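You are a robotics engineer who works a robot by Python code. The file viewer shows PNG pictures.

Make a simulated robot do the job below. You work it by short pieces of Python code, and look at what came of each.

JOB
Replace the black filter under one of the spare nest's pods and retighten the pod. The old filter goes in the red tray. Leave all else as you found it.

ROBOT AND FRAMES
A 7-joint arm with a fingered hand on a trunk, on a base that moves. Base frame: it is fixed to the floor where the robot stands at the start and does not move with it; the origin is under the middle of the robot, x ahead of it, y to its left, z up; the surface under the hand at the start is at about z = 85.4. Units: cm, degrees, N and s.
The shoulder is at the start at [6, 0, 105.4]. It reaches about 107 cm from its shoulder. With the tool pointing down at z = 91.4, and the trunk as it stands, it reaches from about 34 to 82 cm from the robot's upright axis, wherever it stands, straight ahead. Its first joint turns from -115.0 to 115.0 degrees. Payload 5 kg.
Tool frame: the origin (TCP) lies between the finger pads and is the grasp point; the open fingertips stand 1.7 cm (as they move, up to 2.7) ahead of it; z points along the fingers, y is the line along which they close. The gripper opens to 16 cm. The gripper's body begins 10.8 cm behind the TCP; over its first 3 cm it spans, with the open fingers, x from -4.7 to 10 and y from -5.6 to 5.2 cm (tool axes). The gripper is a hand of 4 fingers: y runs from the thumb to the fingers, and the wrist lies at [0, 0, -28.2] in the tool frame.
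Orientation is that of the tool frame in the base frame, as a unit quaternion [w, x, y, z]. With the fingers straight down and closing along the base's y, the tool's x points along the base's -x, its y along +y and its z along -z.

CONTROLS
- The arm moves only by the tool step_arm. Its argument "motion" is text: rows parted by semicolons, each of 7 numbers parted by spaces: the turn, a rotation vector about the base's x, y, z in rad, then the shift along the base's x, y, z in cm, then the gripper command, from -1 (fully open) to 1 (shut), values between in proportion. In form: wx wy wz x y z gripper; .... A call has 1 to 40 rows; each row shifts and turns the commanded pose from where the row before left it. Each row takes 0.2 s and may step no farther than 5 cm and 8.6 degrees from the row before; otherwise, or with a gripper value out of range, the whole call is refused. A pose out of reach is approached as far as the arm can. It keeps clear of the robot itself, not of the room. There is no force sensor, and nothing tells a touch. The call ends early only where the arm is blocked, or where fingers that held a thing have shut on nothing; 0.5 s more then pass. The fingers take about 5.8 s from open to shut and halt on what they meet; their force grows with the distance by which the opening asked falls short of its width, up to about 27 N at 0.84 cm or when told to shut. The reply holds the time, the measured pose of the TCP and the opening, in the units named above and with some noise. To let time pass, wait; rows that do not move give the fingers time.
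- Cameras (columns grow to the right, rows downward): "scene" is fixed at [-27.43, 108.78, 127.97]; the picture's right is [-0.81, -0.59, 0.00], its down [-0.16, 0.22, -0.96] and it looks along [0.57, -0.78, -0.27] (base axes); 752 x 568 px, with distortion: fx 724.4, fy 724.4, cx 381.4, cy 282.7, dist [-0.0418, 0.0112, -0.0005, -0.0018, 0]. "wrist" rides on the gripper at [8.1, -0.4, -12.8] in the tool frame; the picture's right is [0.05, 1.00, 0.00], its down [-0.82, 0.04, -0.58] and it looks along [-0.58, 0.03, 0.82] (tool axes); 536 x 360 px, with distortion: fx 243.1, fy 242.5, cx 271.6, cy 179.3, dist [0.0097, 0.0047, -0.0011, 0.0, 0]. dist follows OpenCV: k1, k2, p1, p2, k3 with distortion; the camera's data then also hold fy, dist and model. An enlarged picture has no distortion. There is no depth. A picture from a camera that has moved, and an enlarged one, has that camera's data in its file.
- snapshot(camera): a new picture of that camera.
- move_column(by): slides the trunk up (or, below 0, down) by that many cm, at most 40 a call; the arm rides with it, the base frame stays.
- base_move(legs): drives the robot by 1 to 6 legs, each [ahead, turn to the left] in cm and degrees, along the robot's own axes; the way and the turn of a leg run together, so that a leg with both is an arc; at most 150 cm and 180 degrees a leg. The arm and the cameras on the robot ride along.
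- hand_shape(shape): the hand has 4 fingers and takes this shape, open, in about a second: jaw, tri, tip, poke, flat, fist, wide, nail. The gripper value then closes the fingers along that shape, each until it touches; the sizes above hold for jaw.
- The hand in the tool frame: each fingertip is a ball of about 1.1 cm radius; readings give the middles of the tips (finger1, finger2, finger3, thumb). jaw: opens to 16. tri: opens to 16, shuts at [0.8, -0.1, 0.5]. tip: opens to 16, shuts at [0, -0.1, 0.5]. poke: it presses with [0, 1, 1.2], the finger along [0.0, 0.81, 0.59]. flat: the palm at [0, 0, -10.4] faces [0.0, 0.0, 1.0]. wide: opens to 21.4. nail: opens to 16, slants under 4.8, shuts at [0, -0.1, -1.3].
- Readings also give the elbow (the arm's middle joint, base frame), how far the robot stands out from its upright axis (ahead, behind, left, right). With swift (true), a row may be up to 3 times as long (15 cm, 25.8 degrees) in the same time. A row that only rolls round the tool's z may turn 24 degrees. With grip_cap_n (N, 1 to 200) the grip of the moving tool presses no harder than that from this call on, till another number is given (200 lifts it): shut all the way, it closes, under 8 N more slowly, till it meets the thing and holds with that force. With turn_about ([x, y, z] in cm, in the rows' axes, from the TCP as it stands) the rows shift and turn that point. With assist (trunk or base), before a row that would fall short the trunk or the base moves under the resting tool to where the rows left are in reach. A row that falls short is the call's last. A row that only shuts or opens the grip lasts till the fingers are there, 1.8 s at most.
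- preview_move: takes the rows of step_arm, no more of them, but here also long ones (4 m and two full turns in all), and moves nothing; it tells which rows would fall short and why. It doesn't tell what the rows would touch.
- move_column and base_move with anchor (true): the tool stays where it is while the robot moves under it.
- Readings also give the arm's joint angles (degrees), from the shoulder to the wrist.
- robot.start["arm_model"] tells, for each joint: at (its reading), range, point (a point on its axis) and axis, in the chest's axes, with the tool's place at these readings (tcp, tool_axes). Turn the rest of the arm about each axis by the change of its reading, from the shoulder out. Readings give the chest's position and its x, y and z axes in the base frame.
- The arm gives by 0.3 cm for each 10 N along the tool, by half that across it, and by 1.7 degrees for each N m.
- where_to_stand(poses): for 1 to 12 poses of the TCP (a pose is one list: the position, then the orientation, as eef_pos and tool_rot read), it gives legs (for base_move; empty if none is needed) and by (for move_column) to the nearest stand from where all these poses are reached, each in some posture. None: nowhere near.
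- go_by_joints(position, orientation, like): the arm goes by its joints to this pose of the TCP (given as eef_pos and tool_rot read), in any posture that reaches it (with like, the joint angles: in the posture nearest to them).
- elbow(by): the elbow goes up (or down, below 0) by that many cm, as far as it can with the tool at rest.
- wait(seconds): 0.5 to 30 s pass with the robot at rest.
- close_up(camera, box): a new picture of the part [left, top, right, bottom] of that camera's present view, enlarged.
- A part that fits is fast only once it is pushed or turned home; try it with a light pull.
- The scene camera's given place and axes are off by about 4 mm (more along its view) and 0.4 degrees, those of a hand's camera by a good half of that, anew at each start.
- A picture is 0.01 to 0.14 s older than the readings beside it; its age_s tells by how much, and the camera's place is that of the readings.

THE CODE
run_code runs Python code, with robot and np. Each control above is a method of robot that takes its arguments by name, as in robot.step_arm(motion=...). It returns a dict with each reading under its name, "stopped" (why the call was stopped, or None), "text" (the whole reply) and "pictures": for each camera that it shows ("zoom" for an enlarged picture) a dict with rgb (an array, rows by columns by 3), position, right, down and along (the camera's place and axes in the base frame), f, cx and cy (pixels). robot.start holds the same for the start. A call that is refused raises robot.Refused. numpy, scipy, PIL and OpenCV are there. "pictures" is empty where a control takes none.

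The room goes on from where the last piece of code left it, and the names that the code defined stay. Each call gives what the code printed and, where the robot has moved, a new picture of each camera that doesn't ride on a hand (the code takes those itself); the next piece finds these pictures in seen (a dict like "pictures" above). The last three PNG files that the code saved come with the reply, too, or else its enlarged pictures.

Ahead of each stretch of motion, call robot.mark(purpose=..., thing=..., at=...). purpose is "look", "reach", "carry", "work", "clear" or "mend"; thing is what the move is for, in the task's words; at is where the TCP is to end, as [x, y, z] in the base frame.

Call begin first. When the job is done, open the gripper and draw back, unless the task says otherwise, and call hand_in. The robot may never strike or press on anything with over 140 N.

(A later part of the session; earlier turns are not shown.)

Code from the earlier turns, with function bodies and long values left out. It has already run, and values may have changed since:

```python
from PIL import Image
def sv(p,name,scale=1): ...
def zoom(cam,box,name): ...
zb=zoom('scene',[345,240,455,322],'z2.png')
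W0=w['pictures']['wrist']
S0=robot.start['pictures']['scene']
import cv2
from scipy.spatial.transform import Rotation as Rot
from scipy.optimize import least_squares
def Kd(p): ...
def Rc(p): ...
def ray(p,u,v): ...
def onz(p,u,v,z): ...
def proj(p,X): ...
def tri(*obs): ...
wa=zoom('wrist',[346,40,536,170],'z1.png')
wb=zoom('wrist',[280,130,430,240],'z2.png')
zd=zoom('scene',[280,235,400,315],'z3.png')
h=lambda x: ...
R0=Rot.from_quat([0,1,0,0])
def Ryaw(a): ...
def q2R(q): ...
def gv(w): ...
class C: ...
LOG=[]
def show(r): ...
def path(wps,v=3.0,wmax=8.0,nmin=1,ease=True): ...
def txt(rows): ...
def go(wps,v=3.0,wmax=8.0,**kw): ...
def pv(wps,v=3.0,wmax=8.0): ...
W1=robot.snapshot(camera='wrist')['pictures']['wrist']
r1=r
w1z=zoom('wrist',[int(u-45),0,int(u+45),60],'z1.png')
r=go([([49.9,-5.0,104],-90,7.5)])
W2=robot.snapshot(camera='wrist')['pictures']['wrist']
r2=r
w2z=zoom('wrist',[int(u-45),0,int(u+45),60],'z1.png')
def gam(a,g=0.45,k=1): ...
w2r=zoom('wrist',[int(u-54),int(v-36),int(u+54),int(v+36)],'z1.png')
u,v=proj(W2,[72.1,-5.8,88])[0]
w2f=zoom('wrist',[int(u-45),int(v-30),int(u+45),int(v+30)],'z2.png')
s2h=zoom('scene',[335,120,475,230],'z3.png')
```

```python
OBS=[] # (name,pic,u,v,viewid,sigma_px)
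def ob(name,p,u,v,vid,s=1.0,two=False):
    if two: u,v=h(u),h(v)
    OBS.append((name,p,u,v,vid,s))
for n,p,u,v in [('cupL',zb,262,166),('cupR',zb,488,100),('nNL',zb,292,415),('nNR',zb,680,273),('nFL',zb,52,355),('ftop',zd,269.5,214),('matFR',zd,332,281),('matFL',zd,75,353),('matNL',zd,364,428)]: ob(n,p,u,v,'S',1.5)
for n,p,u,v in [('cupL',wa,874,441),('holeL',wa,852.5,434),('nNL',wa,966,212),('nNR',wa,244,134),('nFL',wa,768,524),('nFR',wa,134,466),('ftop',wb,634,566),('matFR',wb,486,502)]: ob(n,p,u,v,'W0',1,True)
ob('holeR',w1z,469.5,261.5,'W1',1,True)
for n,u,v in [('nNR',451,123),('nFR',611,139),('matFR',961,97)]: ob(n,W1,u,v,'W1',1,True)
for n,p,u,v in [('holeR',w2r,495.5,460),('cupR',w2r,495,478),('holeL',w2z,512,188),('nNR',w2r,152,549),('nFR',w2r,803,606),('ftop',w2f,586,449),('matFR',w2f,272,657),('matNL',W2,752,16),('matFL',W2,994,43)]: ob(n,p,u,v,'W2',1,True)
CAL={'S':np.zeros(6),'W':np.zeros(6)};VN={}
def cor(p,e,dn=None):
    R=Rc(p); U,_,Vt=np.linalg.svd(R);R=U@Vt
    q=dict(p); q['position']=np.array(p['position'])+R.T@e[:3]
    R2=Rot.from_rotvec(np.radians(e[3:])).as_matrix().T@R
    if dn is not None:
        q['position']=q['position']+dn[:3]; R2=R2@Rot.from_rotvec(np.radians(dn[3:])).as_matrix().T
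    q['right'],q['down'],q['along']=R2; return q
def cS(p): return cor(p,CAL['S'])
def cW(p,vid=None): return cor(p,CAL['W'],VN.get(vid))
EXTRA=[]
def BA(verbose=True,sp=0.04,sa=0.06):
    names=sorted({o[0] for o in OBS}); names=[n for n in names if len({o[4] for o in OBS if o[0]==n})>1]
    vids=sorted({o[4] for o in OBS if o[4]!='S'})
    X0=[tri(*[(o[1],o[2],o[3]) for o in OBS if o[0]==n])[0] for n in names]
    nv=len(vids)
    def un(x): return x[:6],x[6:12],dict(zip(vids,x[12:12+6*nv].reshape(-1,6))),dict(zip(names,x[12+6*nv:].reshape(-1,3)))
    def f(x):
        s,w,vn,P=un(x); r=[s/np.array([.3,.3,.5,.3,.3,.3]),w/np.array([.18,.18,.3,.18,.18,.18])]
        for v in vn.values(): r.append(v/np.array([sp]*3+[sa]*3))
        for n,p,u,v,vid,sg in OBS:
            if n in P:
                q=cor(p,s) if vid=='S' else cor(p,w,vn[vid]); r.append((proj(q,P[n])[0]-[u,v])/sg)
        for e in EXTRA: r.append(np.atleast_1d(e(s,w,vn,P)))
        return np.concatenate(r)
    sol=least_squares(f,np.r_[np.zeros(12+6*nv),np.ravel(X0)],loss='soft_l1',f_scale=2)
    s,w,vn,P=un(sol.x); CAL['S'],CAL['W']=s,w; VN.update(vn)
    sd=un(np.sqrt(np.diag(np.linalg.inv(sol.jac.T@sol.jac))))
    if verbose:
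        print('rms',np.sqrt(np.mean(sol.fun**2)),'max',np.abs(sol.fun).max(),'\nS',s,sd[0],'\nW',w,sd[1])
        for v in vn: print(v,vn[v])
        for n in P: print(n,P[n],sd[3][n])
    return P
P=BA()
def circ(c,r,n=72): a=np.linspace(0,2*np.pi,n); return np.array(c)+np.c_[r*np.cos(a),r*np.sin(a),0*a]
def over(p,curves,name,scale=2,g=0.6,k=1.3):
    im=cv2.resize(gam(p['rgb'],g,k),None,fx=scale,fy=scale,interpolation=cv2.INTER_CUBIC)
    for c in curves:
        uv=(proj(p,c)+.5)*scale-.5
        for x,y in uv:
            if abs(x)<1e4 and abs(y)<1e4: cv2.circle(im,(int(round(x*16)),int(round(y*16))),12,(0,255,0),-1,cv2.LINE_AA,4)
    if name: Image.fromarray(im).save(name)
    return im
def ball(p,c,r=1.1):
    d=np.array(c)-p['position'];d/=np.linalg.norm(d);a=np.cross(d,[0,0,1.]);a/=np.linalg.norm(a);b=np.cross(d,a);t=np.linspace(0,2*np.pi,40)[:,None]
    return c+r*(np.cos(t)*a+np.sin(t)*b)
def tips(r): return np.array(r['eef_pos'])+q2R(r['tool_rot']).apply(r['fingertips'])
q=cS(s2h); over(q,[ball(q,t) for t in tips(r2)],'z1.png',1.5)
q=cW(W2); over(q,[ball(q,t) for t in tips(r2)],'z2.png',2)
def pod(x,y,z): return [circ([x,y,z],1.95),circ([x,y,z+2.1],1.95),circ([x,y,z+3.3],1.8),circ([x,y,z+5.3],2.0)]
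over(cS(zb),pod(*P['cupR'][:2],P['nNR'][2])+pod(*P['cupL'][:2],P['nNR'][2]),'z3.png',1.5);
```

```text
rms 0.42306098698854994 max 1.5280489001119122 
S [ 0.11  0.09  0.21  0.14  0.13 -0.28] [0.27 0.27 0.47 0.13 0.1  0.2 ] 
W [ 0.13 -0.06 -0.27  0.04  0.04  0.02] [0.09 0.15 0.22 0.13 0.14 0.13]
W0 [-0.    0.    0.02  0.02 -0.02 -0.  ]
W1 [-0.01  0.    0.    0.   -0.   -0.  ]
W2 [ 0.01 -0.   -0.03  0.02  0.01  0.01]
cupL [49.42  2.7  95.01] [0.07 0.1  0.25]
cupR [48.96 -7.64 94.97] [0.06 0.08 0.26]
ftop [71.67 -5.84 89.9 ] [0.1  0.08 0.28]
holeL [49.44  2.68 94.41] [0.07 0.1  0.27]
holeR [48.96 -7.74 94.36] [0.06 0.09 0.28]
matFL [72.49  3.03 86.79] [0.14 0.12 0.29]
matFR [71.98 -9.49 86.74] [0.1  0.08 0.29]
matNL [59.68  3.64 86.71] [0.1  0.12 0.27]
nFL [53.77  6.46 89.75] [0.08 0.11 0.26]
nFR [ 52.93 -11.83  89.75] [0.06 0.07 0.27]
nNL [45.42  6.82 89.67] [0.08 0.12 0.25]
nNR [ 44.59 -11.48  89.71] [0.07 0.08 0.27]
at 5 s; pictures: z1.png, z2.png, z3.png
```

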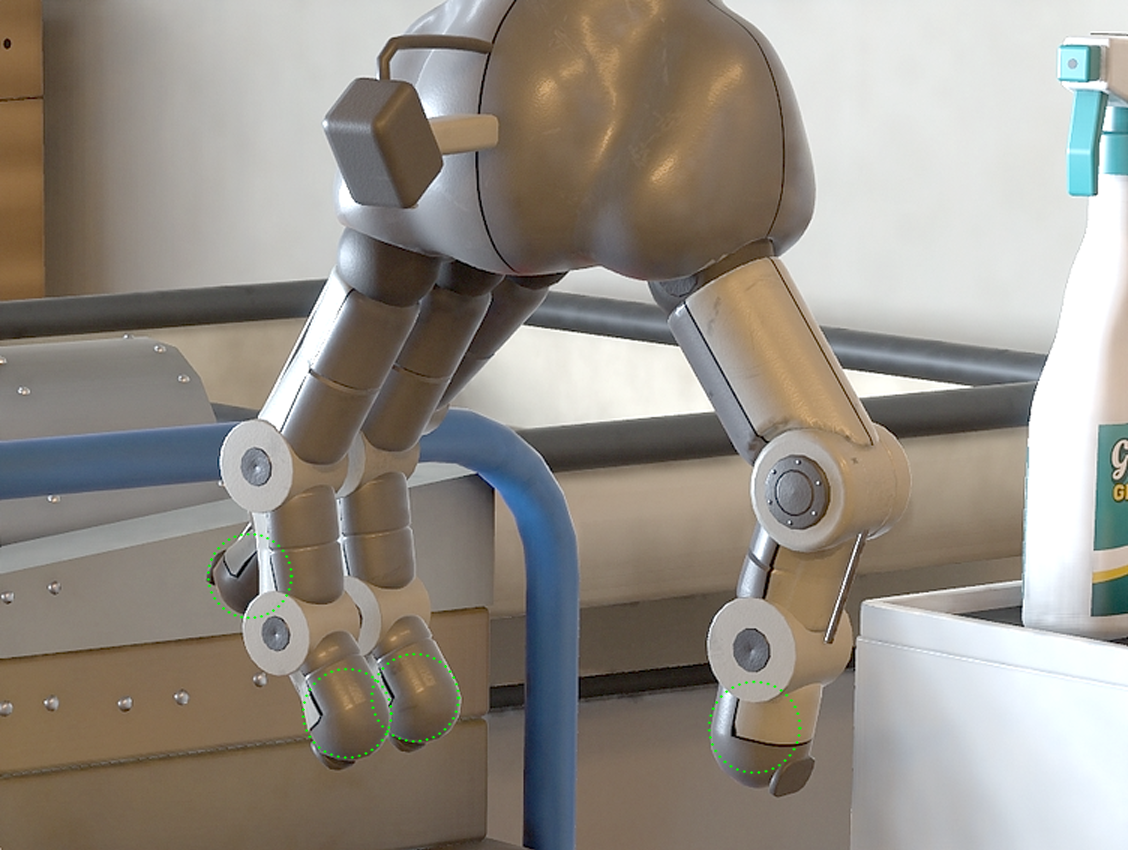

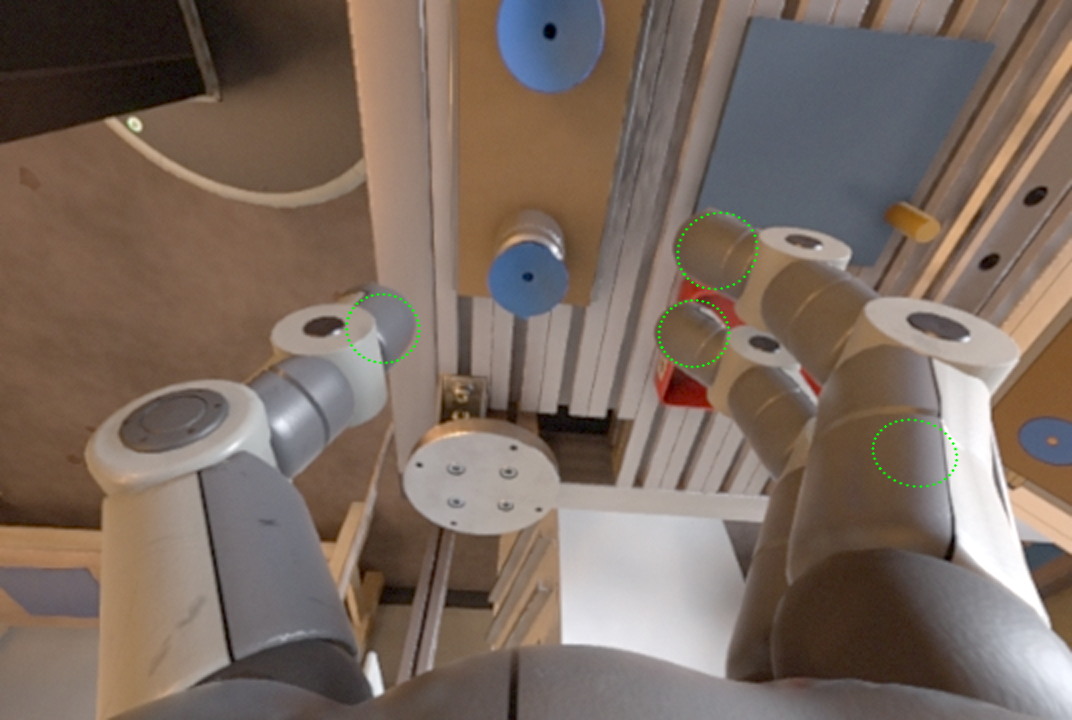

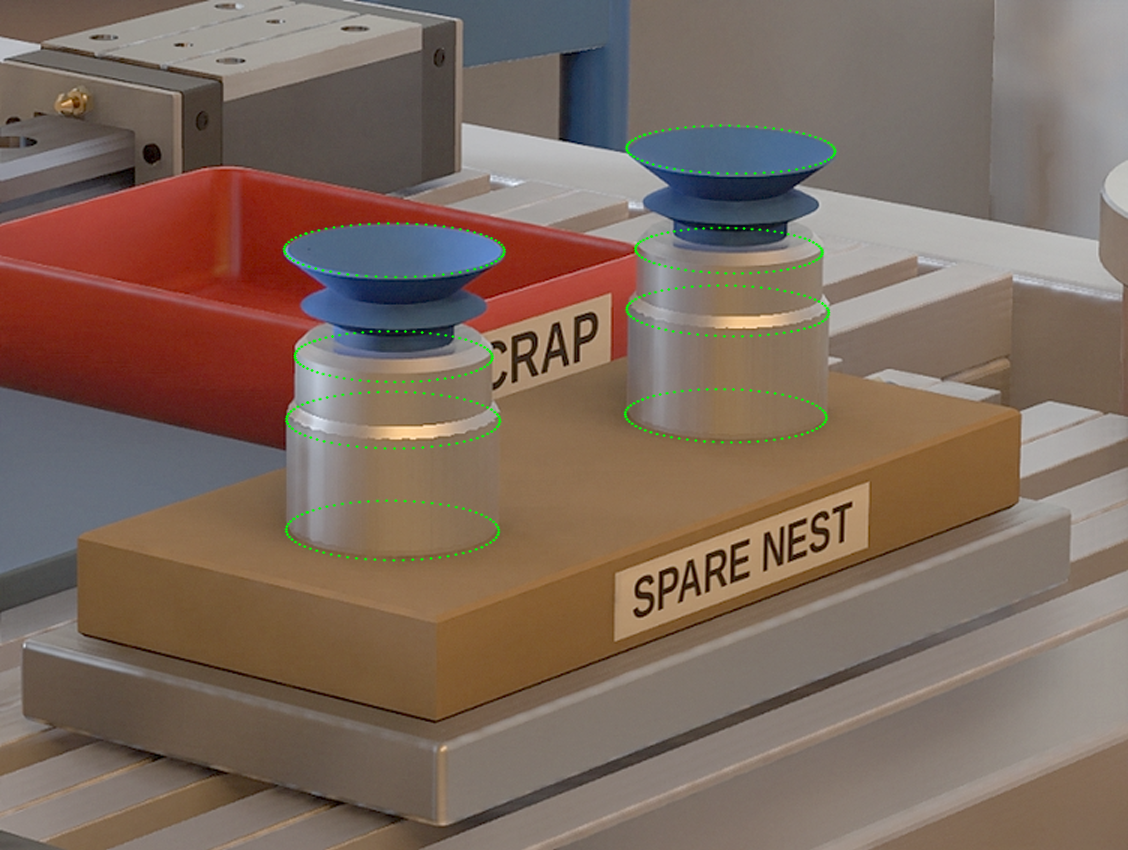

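```python
C.p=np.array([49.66,-5.08,104.1])
robot.mark(purpose='reach',thing='the pod over the black filter',at=[48.96,-7.72,92.0])
r=robot.hand_shape(shape='jaw'); show(r)
r=go([([48.96,-7.72,98.5],-262,6,21),([48.96,-7.72,93.0],-284,6,4)])
print([l for l in r['text'].split('\n') if 'allow' in l])
r3=r
W3=robot.snapshot(camera='wrist')['pictures']['wrist']; sv(W3,'w.png',2)
def zw(X,hw=54,name='z1.png',Wp=None):
    Wp=Wp or robot.snapshot(camera='wrist')['pictures']['wrist']
    u,v=proj(Wp,X)[0]; hh=hw*2//3
    u=np.clip(u,hw,536-hw);v=np.clip(v,hh,360-hh)
    p=robot.close_up(camera='wrist',box=[int(u-hw),int(v-hh),int(u+hw),int(v+hh)])['pictures']['zoom']
    if name: over(p,[],name,2)
    return p
def zs(X,hw=60,name='z2.png'):
    u,v=proj(S0,X)[0]; hh=hw*3//4
    p=robot.close_up(camera='scene',box=[int(u-hw),int(v-hh),int(u+hw),int(v+hh)])['pictures']['zoom']
    if name: over(p,[],name,1.5)
    return p
w3=zw([48.96,-7.72,93.5],84,None,W3); over(cW(w3),pod(48.96,-7.72,89.7),'z1.png')
s3=zs([48.96,-7.72,93.5])
```

```text
t 6.0 pos [49.64, -5.12, 104.15] yaw/tilt [-89.84   0.16  -0.  ] w 15.86 stop None | cmd [ 49.66  -5.08 104.1 ] -90 7.5
  j [18.9, 3.4, 12.9, 109.4, -23.7, 79.8, -28.5] tips [[3.0, 8.72, 0.63], [-0.01, 8.77, 0.69], [-3.03, 9.17, 0.59], [0.01, -8.89, 0.52]] chest [-0.12, -0.05, 105.45]
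t 11.5 pos [48.96, -7.66, 92.77] yaw/tilt [76.03  0.09 -0.07] w 6.04 stop None | cmd [48.96 -7.72 93.  ] -284 6
  j [12.9, 10.5, 3.0, 118.8, -16.6, 59.3, 168.7] tips [[2.94, 4.07, 0.62], [-0.02, 4.13, 0.55], [-3.04, 4.08, 0.58], [-0.04, -4.31, 0.38]] chest [-0.12, -0.03, 105.49]
["joints allow a turn about the tool's z of: [0.0, -360.0]"]
at 12 s; pictures: scene, w.png, z1.png, z2.png
```

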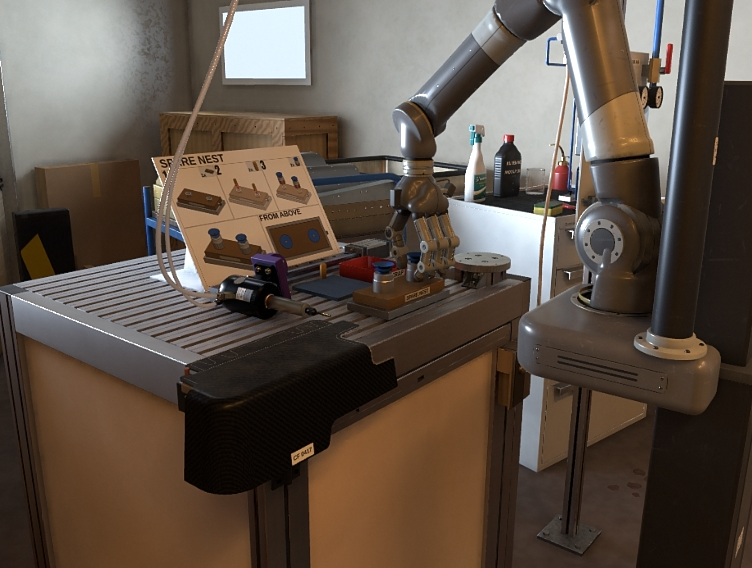

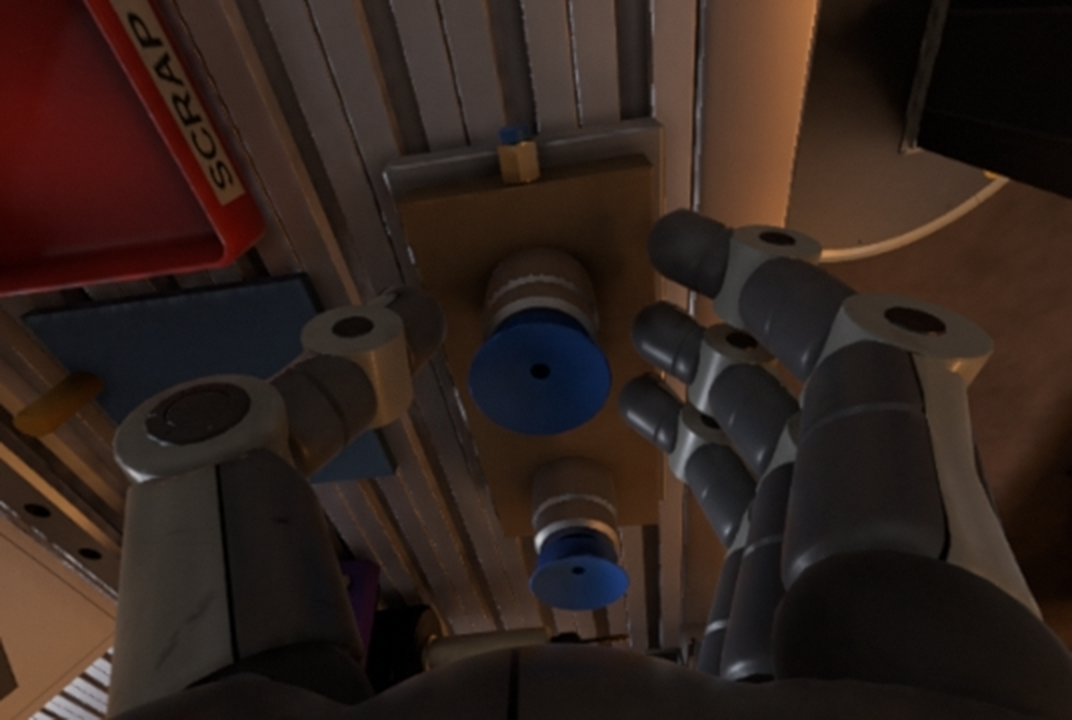

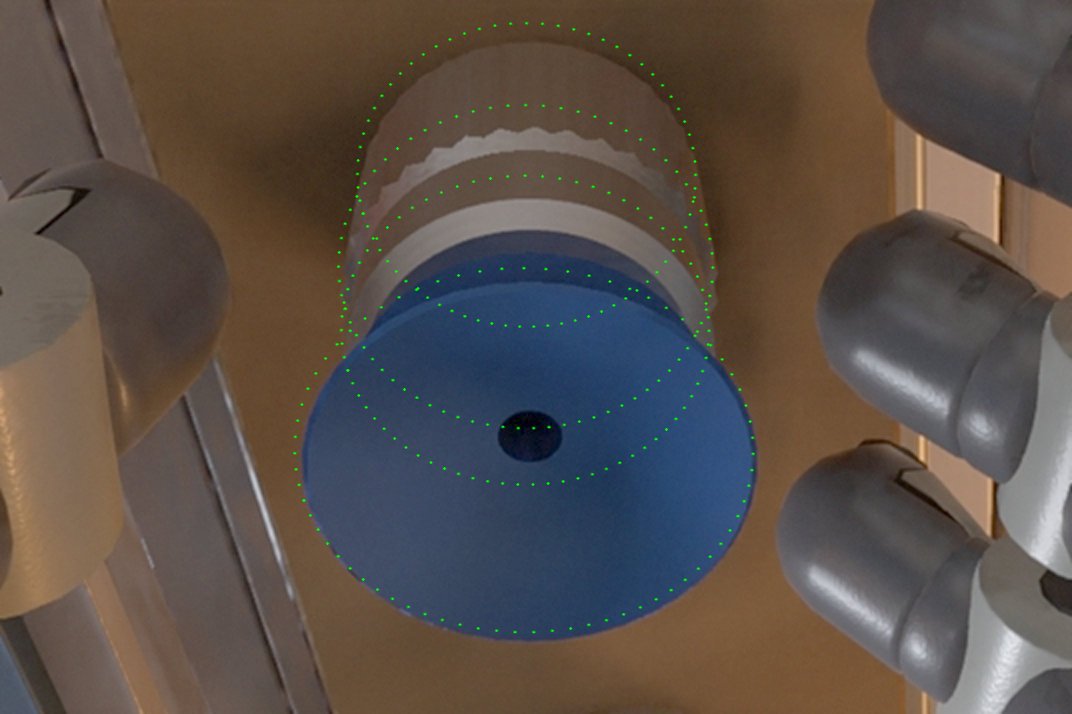

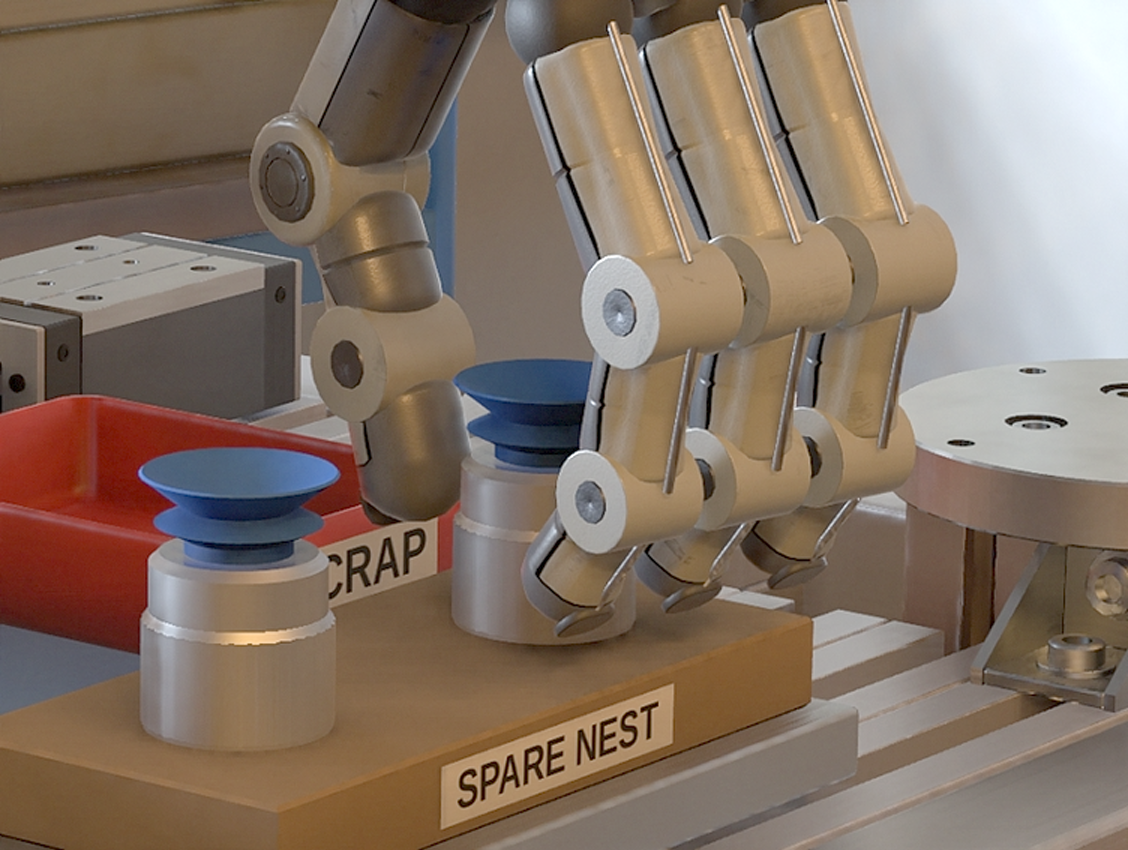

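```python
for n,p,u,v in [('holeR',w3,530,436),('holeL',W3,577.5,570.5),('nNR',W3,649,166),('nFR',W3,398,203),('matFR',W3,24,318),('matNL',W3,392,476)]: ob(n,p,u,v,'W3',1,True)
OBS[:]=[o for o in OBS if not(o[0].startswith('cup') and o[4]!='S')]
T2=tips(r2)
EXTRA[:]=[lambda s,w,vn,P:(proj(cor(s2h,s),T2[:2])-np.array([[231,477],[281,467]])).ravel()/3]
P=BA()
x,y=P['holeR'][:2]; z=np.mean([P[k][2] for k in('nNR','nFR')])
q=cW(w3,'W3');over(q,pod(x,y,z)+[ball(q,t) for t in tips(r3)],'z1.png')
q=cS(s3);over(q,pod(x,y,z)+[ball(q,t) for t in tips(r3)],'z2.png',1.5);
```

```text
rms 0.5279817090771165 max 1.759018092680833 
S [ 0.08  0.03 -0.08  0.13  0.12 -0.25] [0.26 0.26 0.39 0.11 0.1  0.18] 
W [ 0.11 -0.07 -0.38  0.03  0.05  0.06] [0.04 0.08 0.1  0.12 0.09 0.11]
W0 [ 0.01  0.    0.02  0.03 -0.04 -0.  ]
W1 [-0.01  0.01  0.    0.01  0.   -0.01]
W2 [ 0.02 -0.   -0.03  0.03  0.01  0.01]
W3 [ 0.   -0.    0.01 -0.01  0.    0.  ]
ftop [71.71 -5.8  89.96] [0.08 0.06 0.11]
holeL [49.44  2.75 94.46] [0.04 0.05 0.11]
holeR [48.95 -7.65 94.48] [0.03 0.04 0.1 ]
matFL [72.52  3.08 86.85] [0.13 0.11 0.13]
matFR [72.01 -9.44 86.79] [0.08 0.06 0.11]
matNL [59.75  3.66 86.76] [0.09 0.09 0.11]
nFL [53.78  6.53 89.81] [0.06 0.08 0.1 ]
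nFR [ 52.94 -11.81  89.73] [0.04 0.04 0.11]
nNL [45.41  6.88 89.72] [0.06 0.08 0.09]
nNR [ 44.58 -11.44  89.75] [0.04 0.04 0.1 ]
at 12 s; pictures: z1.png, z2.png
```

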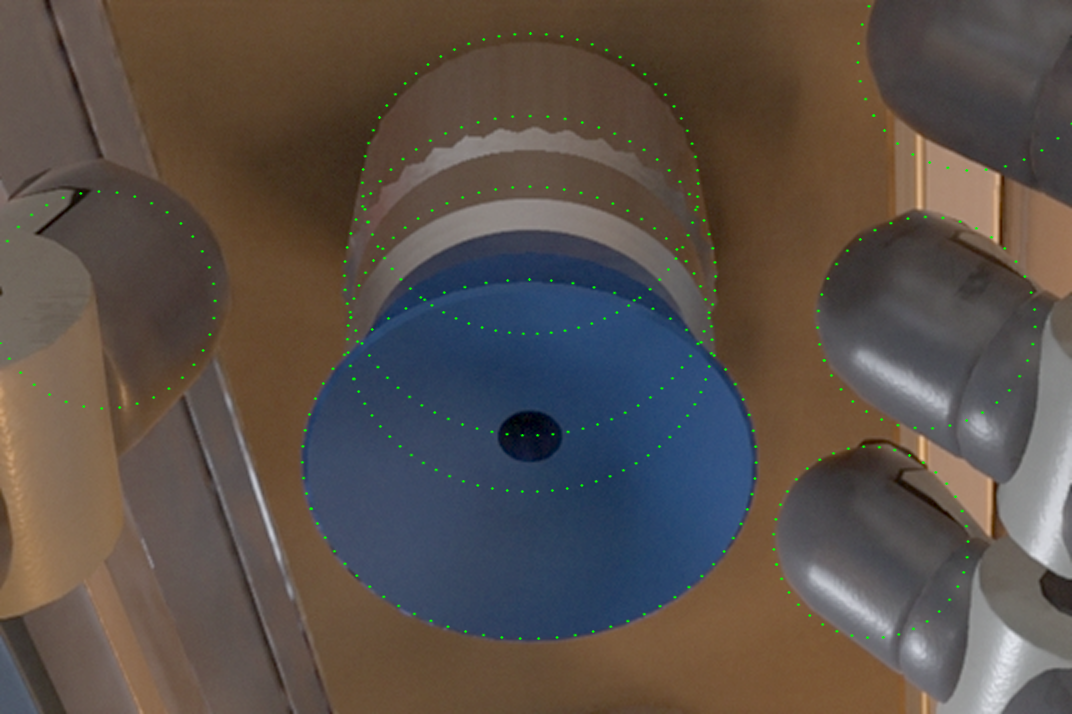

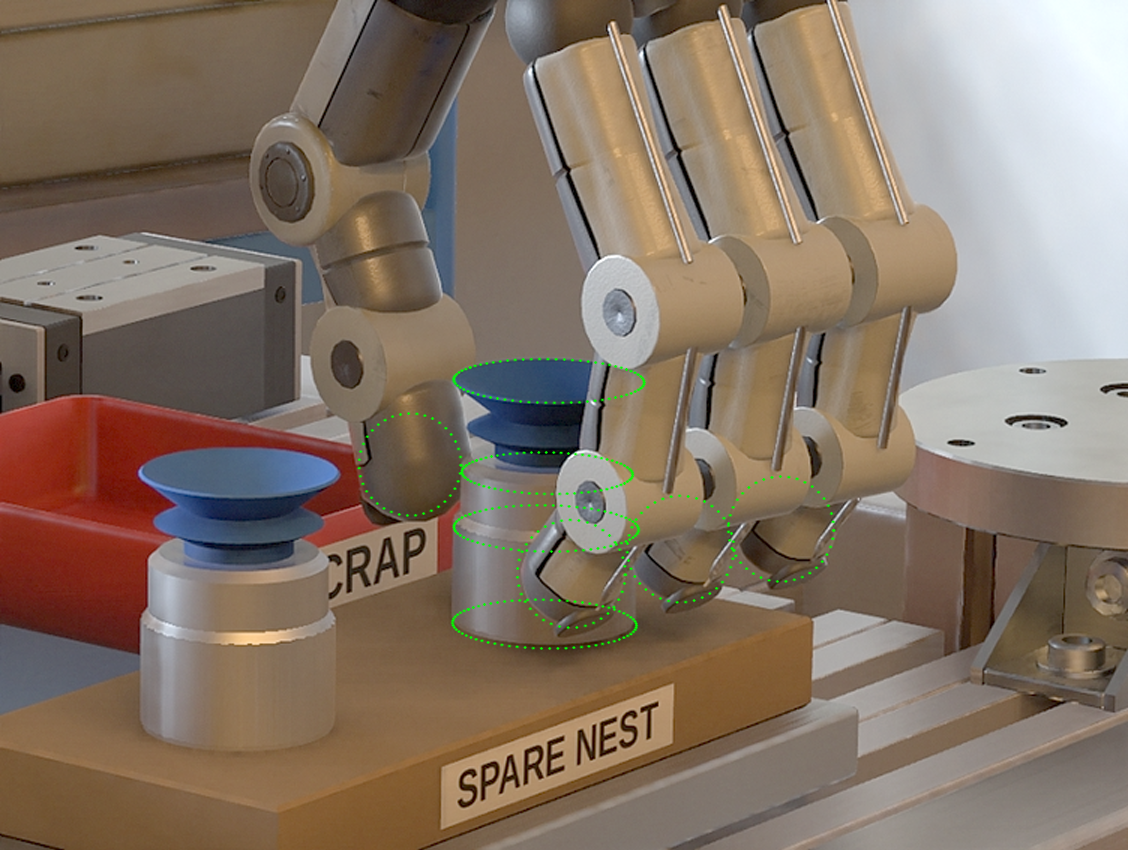

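```python
POD=np.array([48.95,-7.65]);ZN=89.74
C.p=np.array([48.96,-7.66,92.8])
robot.mark(purpose='reach',thing='the pod over the black filter',at=[48.95,-7.65,91.85])
r=go([([48.95,-7.65,91.85],None,4.8,3),(None,None,0,1)]); r4=r
print(r['text'])
W4=robot.snapshot(camera='wrist')['pictures']['wrist']
def wz(name='z1.png',box=(202,106,340,198)):
    p=robot.close_up(camera='wrist',box=list(box))['pictures']['zoom']
    if name: over(p,[],name,2)
    return p
def sz(name='z2.png',box=(350,225,470,315)):
    p=robot.close_up(camera='scene',box=list(box))['pictures']['zoom']
    if name: over(p,[],name,1.5)
    return p
w4=wz();s4=sz()
```

```text
t 15.4 pos [49.49, -7.71, 91.92] yaw/tilt [76.03  0.09 -0.07] w 1.81 stop None | cmd [48.95 -7.65 91.85] -284 0
  j [12.8, 11.5, 2.9, 119.0, -16.3, 58.0, 169.0] tips [[3.0, -0.82, -0.07], [-0.03, 2.98, 0.72], [-3.03, -0.51, 0.1], [-0.02, -2.44, 0.29]] chest [0.03, 0.0, 105.5]
time: 15.4
eef_pos: [49.49, -7.71, 91.92]
tool_rot: [-0.001, -0.616, 0.788, 0.0]
grip_width: 1.81
shape: jaw
fingertips: [[3.0, -0.82, -0.07], [-0.03, 2.98, 0.72], [-3.03, -0.51, 0.1], [-0.02, -2.44, 0.29]]
joint angles: [12.8, 11.5, 2.9, 119.0, -16.3, 58.0, 169.0]
elbow: [17.23, -2.2, 142.67]
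joints allow a turn about the tool's z of: [0.0, -360.0]
trunk travel left (down, up): [-66.3, 32.7]
robot x, y, heading: [0.11, -0.28, 0.1]
stands out: [57.6, 30.2, 34.5, 34.5]
chest position: [0.03, 0.0, 105.5]
chest axes: [[1.0, 0.0, -0.0006], [0.0, 1.0, 0.0001], [0.0006, -0.0001, 1.0]]
at 15 s; pictures: scene, z1.png, z2.png
```

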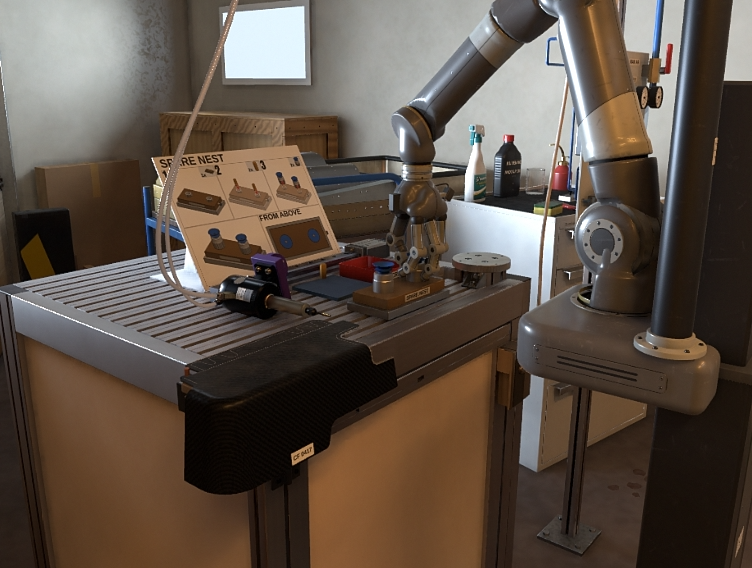

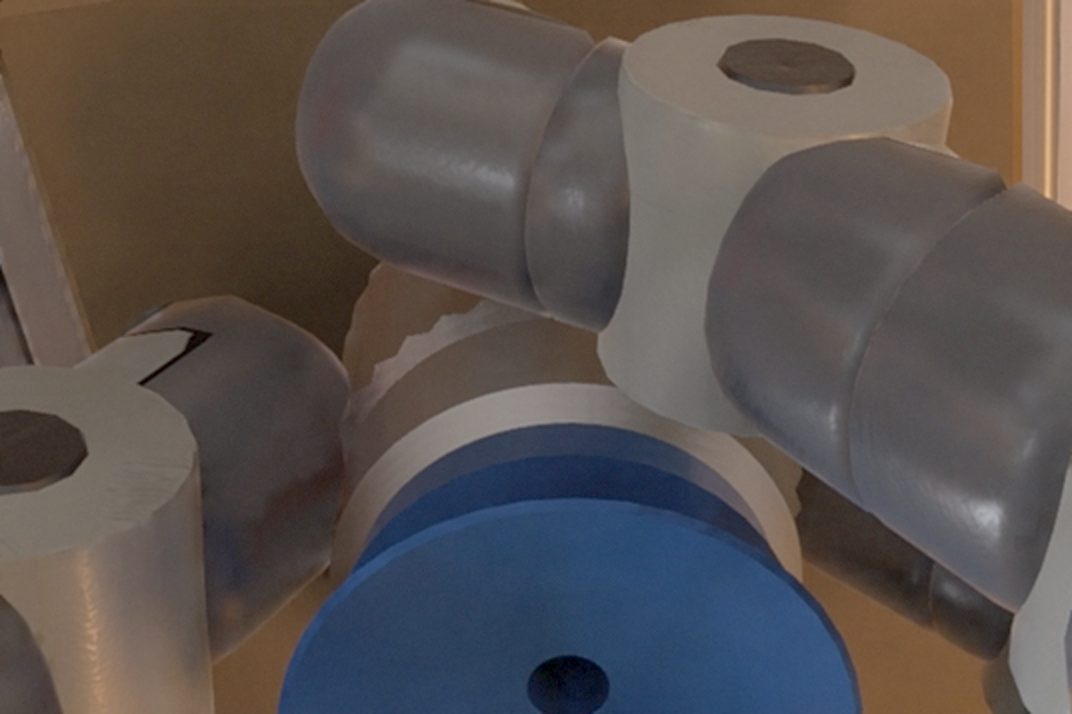

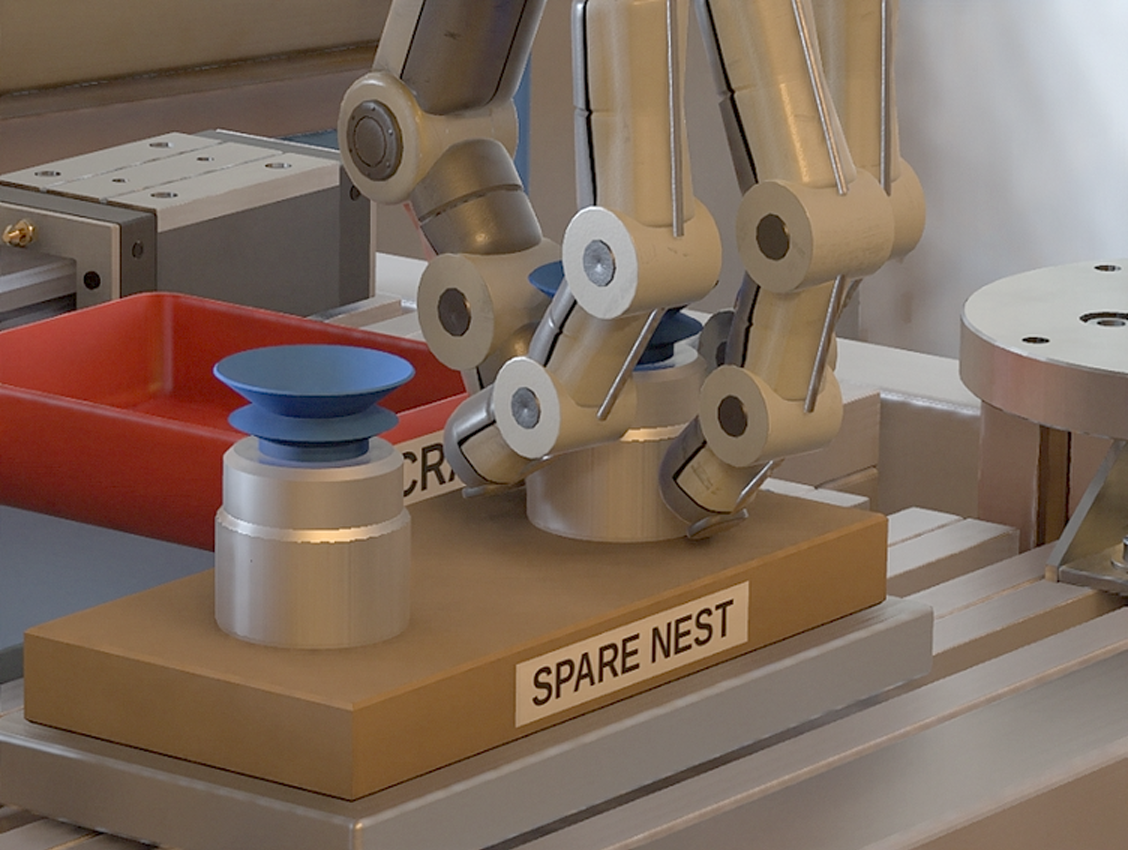

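```python
nestc=[np.linspace(P[a],P[b],30) for a,b in [('nNL','nNR'),('nNL','nFL')]]
over(cS(s4),nestc+pod(*POD,ZN),'z3.png',1.5)
robot.mark(purpose='work',thing='unscrew the pod over the black filter',at=[48.95,-7.65,91.9])
r=go([(None,-274,0,2),([48.95,-7.65,91.88],-214,0,4)]); r5=r
w5=wz();s5=sz(None); over(cS(s5),nestc+pod(*POD,ZN),'z2.png',1.5);
```

```text
t 17.0 pos [49.33, -7.46, 91.99] yaw/tilt [145.81   0.25  -0.04] w 1.68 stop None | cmd [48.95 -7.65 91.88] -214 0
  j [18.6, 11.6, 9.7, 118.9, -18.2, 58.5, 101.1] tips [[3.0, -0.96, -0.01], [-0.03, 2.98, 0.72], [-2.97, -0.7, 0.06], [-0.02, -2.44, 0.29]] chest [0.08, 0.07, 105.48]
at 17 s; pictures: scene, z3.png, z1.png, z2.png
```

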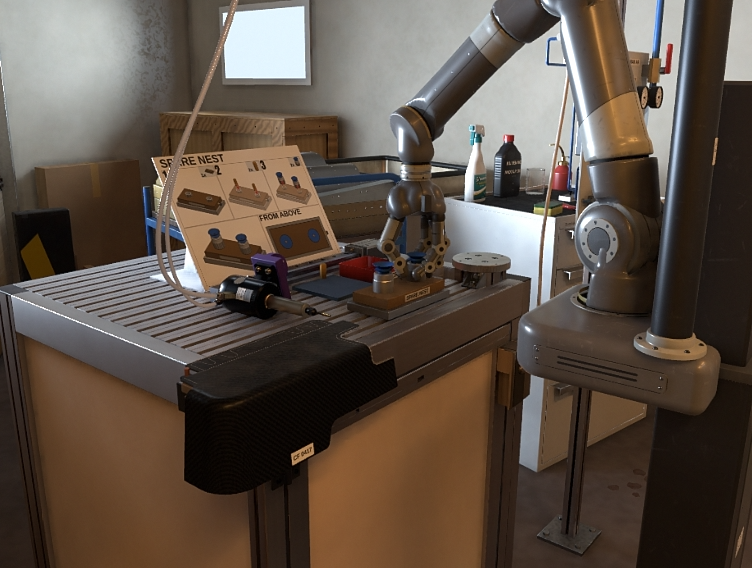

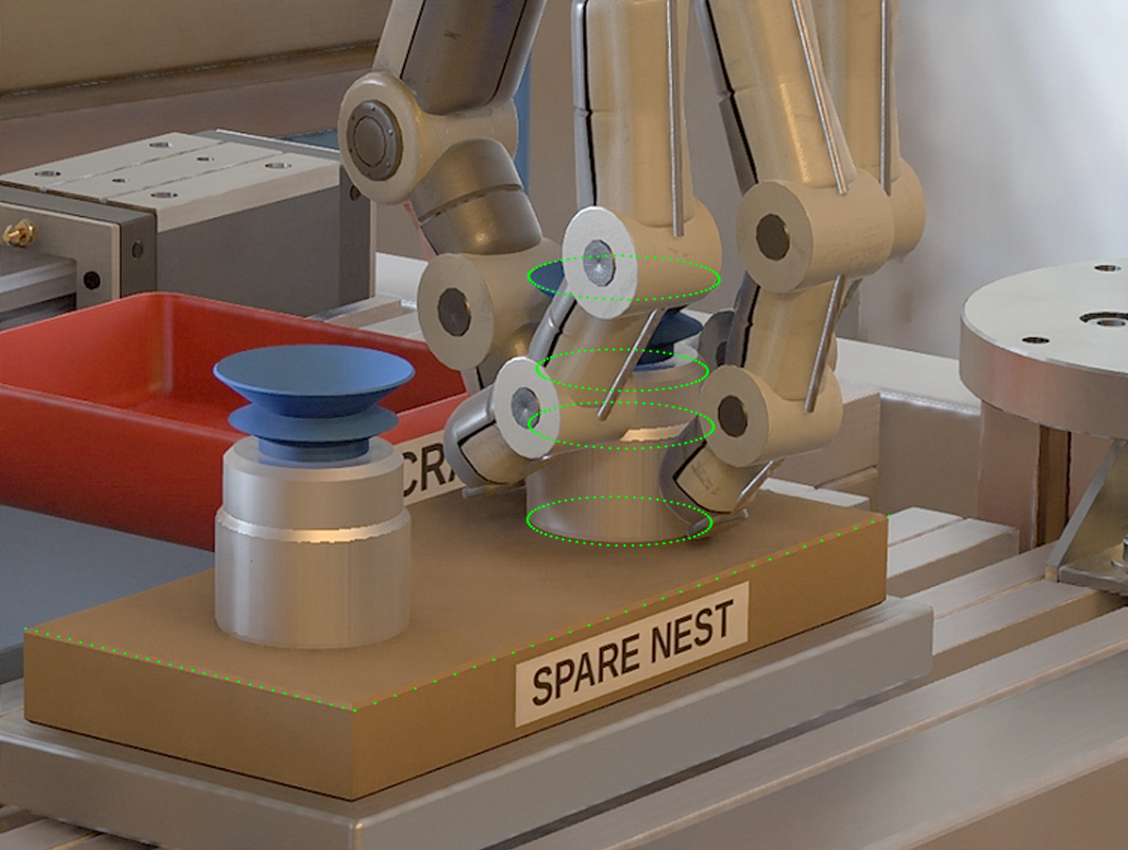

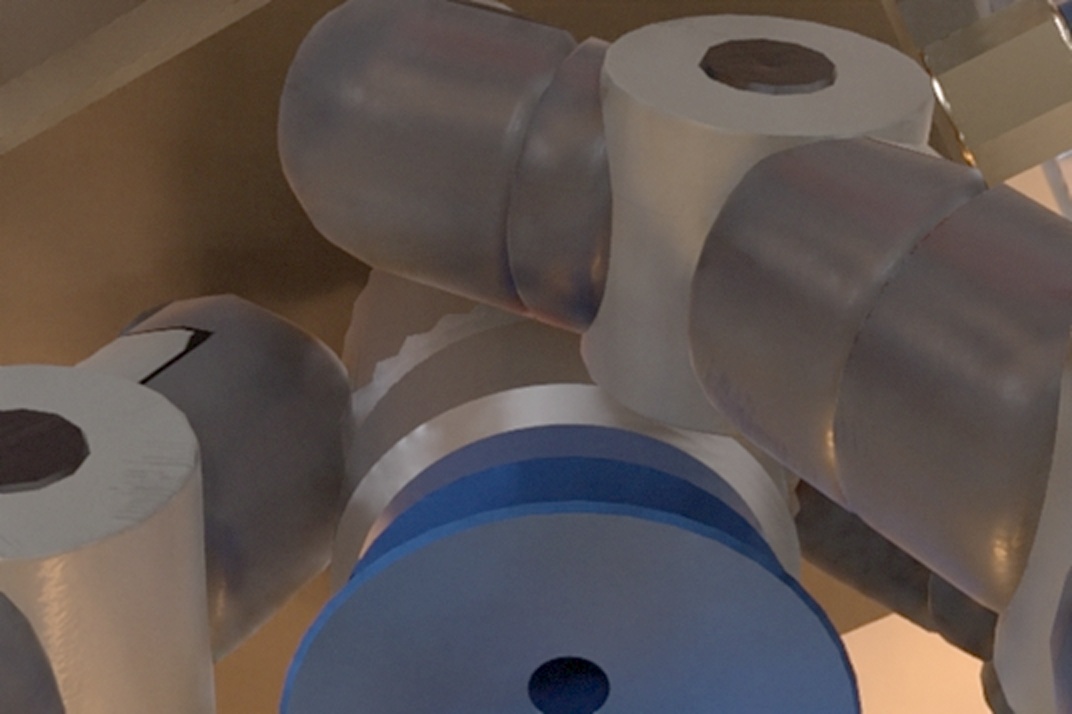

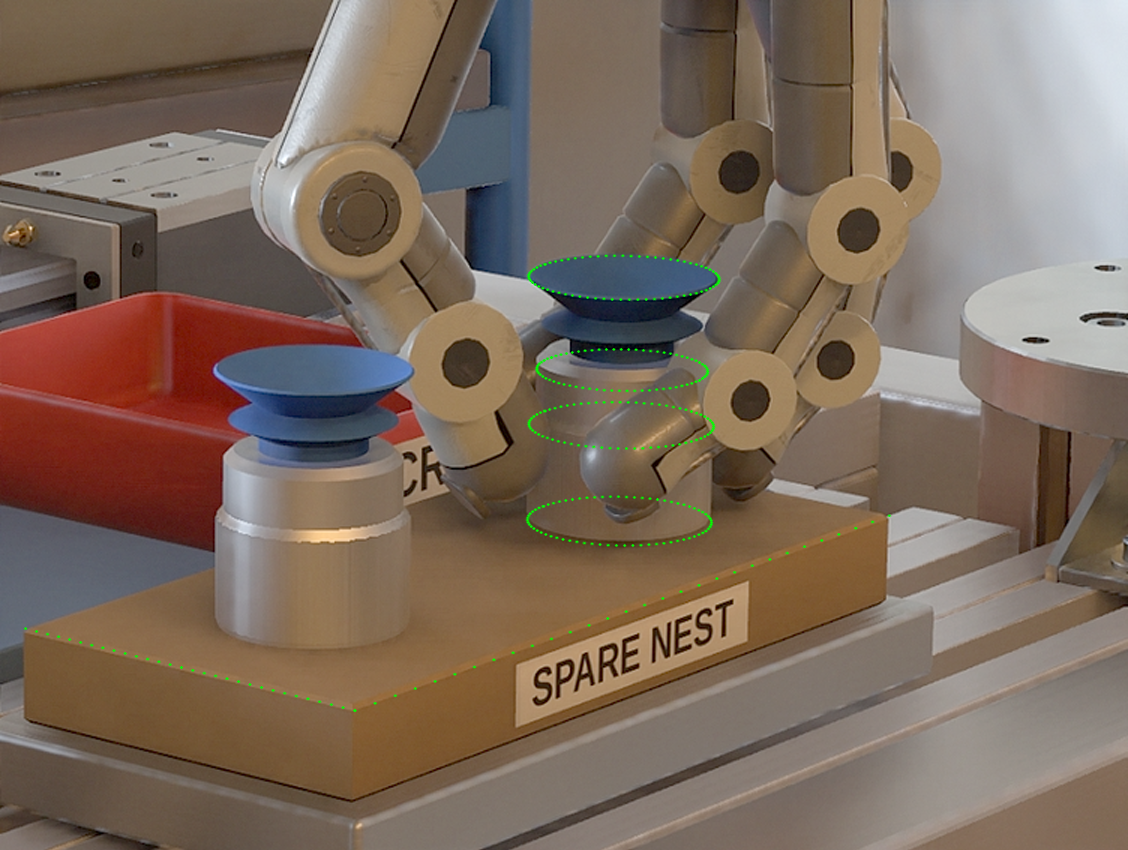

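```python
from scipy.ndimage import map_coordinates,gaussian_filter
def cupdz(p,xy=None,z0=None,dbg=False):
    xy=POD if xy is None else xy; z0=ZN+5.3 if z0 is None else z0
    q=cS(p); a=p['rgb'].astype(float); R=gaussian_filter(a[...,0],0.6);B=gaussian_filter(a[...,2],0.6)
    d=np.array([*xy,0])-q['position']; a0=np.arctan2(d[1],d[0]); out=[]
    for an in a0+np.radians(np.linspace(-60,60,41)):
        dz=np.arange(1.3,-0.5,-0.005); X=np.c_[np.full_like(dz,xy[0]+2*np.cos(an)),np.full_like(dz,xy[1]+2*np.sin(an)),z0+dz]
        uv=proj(q,X); rr=map_coordinates(R,uv.T[::-1],order=1);bb=map_coordinates(B,uv.T[::-1],order=1)
        s=bb-rr; i=np.argmax(s>14)
        if i<22 or i>len(s)-22: continue
        lo,hi=s[i-20],s[i+20]; j=i-20+np.argmax(s[i-20:i+21]>(lo+hi)/2); out.append(dz[j])
    if dbg: print(np.round(out,2))
    return (round(float(np.median(out)),3),len(out)) if out else None
print(cupdz(zb,dbg=True),cupdz(s3,dbg=True),cupdz(s4,dbg=True),cupdz(s5,dbg=True))
print([cupdz(p,P['holeL'][:2]) for p in (zb,s3,s4,s5)])
def toolpic(p,r):
    q=cW(p);R=q2R(r['tool_rot']).inv(); q['position']=R.apply(q['position']-np.array(r['eef_pos']))
    for k in('right','down','along'): q[k]=R.apply(q[k])
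    return q
for p,r,u,v in[(w3,r3,530,436),(w4,r4,568,686),(w5,r5,568.5,687)]:
    q=toolpic(p,r); print(q['position'],onz(q,h(u),h(v),r['eef_pos'][2]-94.48))
```

```text
[-0.02 -0.02 -0.02 -0.01 -0.02 -0.01 -0.01 -0.01 -0.   -0.01 -0.01 -0.01 -0.01 -0.   -0.01 -0.01  0.   -0.   -0.01 -0.01  0.01  0.01  0.01  0.
 -0.01 -0.01 -0.01 -0.01 -0.01 -0.01 -0.   -0.01 -0.   -0.01 -0.01 -0.   -0.01 -0.01 -0.01 -0.01 -0.01]
[ 1.22  1.15  1.14  0.01 -0.   -0.   -0.   -0.    0.    0.   -0.   -0.   -0.   -0.   -0.   -0.   -0.    0.    0.   -0.   -0.    0.    0.   -0.
 -0.   -0.   -0.   -0.   -0.01 -0.01 -0.01 -0.01 -0.01]
[-0.26 -0.19 -0.17 -0.19 -0.14  0.01 -0.01 -0.   -0.01 -0.01 -0.01 -0.01 -0.01]
[0.01 0.01 0.01 0.02 0.01 0.01 0.02 0.02 0.02 0.02 0.02 0.02 0.02 0.02 0.02 0.02 0.01 0.02 0.02 0.02 0.02 0.02 0.02 0.02 0.02 0.02 0.02 0.02 0.03
 0.02 0.02 0.02 0.02 0.02 0.02 0.02 0.02 0.02 0.02 0.03 0.02]
(-0.01, 41) (-0.005, 33) (-0.015, 13) (0.02, 41)
[(0.015, 41), (0.025, 41), (0.015, 41), (0.015, 41)]
[  8.46  -0.32 -13.04] [-0.    0.03 -1.71]
[  8.53  -0.1  -13.18] [ 0.01  0.55 -2.56]
[  8.32  -0.33 -12.93] [-0.08  0.36 -2.49]
at 17 s; pictures: none, as the robot has not moved
```

```python
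AM=robot.start['arm_model']
def fk(r):
    T=np.eye(4)
    for a0,a,pt,ax in zip(AM['at'],r['joint angles'],AM['point'],AM['axis']):
        R=Rot.from_rotvec(np.radians(a-a0)*np.array(ax)/np.linalg.norm(ax)).as_matrix();M=np.eye(4);M[:3,:3]=R;M[:3,3]=pt-R@pt;T=T@M
    return np.array(r['chest position'])+np.array(r['chest axes']).T@(T@np.r_[AM['tcp'],1])[:3]
Rs=[]
for p,r in[(W0,robot.start),(W1,r1),(W2,r2),(W3,r3),(W4,r4),(w5,r5)]:
    R=q2R(r['tool_rot']); Rtc=R.inv()*Rot.from_matrix(Rc(p).T); Rs.append(Rtc)
    print(R.inv().apply(p['position']-np.array(r['eef_pos'])),Rtc.as_euler('xyz',degrees=True),r['eef_pos'],fk(r),p['position']-R.apply([8.1,-.4,-12.8]))
```

```text
[  8.39  -0.38 -12.87] [-35.28   0.08  87.07] [47.84, -26.47, 111.17] [ 47.54 -26.42 111.33] [ 47.55 -26.45 111.24]
[  8.02  -0.49 -12.79] [-35.29  -0.09  87.01] [49.51, -14.97, 104.02] [ 49.36 -15.03 104.08] [ 49.42 -15.05 104.01]
[  8.19  -0.59 -12.81] [-35.32   0.05  87.07] [49.64, -5.11, 104.14] [ 49.52  -5.02 104.14] [ 49.45  -5.02 104.15]
[  8.18  -0.42 -12.77] [-35.38   0.06  87.17] [48.96, -7.66, 92.77] [49.06 -7.76 92.81] [48.96 -7.74 92.74]
[  8.24  -0.2  -12.91] [-35.3    0.03  87.04] [49.49, -7.71, 91.92] [49.32 -7.77 91.91] [49.26 -7.8  92.03]
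[  8.04  -0.42 -12.66] [-35.37   0.13  86.91] [49.33, -7.46, 91.99] [49.34 -7.34 91.99] [49.29 -7.41 91.85]
at 17 s; pictures: none, as the robot has not moved
```

```python
def tcp(r=None,p=None):
    r=r or C.last; p=p or robot.snapshot(camera='wrist')['pictures']['wrist']
    a=p['position']-q2R(r['tool_rot']).apply([8.13,-.41,-12.8]); print('  tcp cam',a,'fk',fk(r),'read',r['eef_pos'],[l for l in r['text'].split('\n') if 'allow' in l])
    return 0.6*a+0.25*fk(r)+0.15*np.array(r['eef_pos'])
r=go([([48.95,-7.65,92.1],50,0,12)],grip_cap_n=12); r6=r
tcp();w6=wz();s6=sz(); print(cupdz(s6,dbg=True))
```

```text
t 19.8 pos [49.1, -7.75, 92.05] yaw/tilt [50.05  0.   -0.  ] w 1.71 stop None | cmd [48.95 -7.65 92.1 ] 50 0
  j [51.6, 15.2, 46.1, 119.1, -30.1, 59.7, -153.6] tips [[3.05, -0.28, 0.35], [0.03, 2.95, 0.65], [-3.0, -0.11, 0.37], [0.0, -2.66, 0.42]] chest [-0.08, 0.04, 105.46]
  tcp cam [49.18 -7.66 92.22] fk [49.12 -7.79 92.19] read [49.1, -7.75, 92.05] ["joints allow a turn about the tool's z of: [340.0, -40.0]"]
[ 0.03  0.13  0.13  0.13  0.13  0.13 -0.36]
(0.13, 7)
at 20 s; pictures: scene, z1.png, z2.png
```

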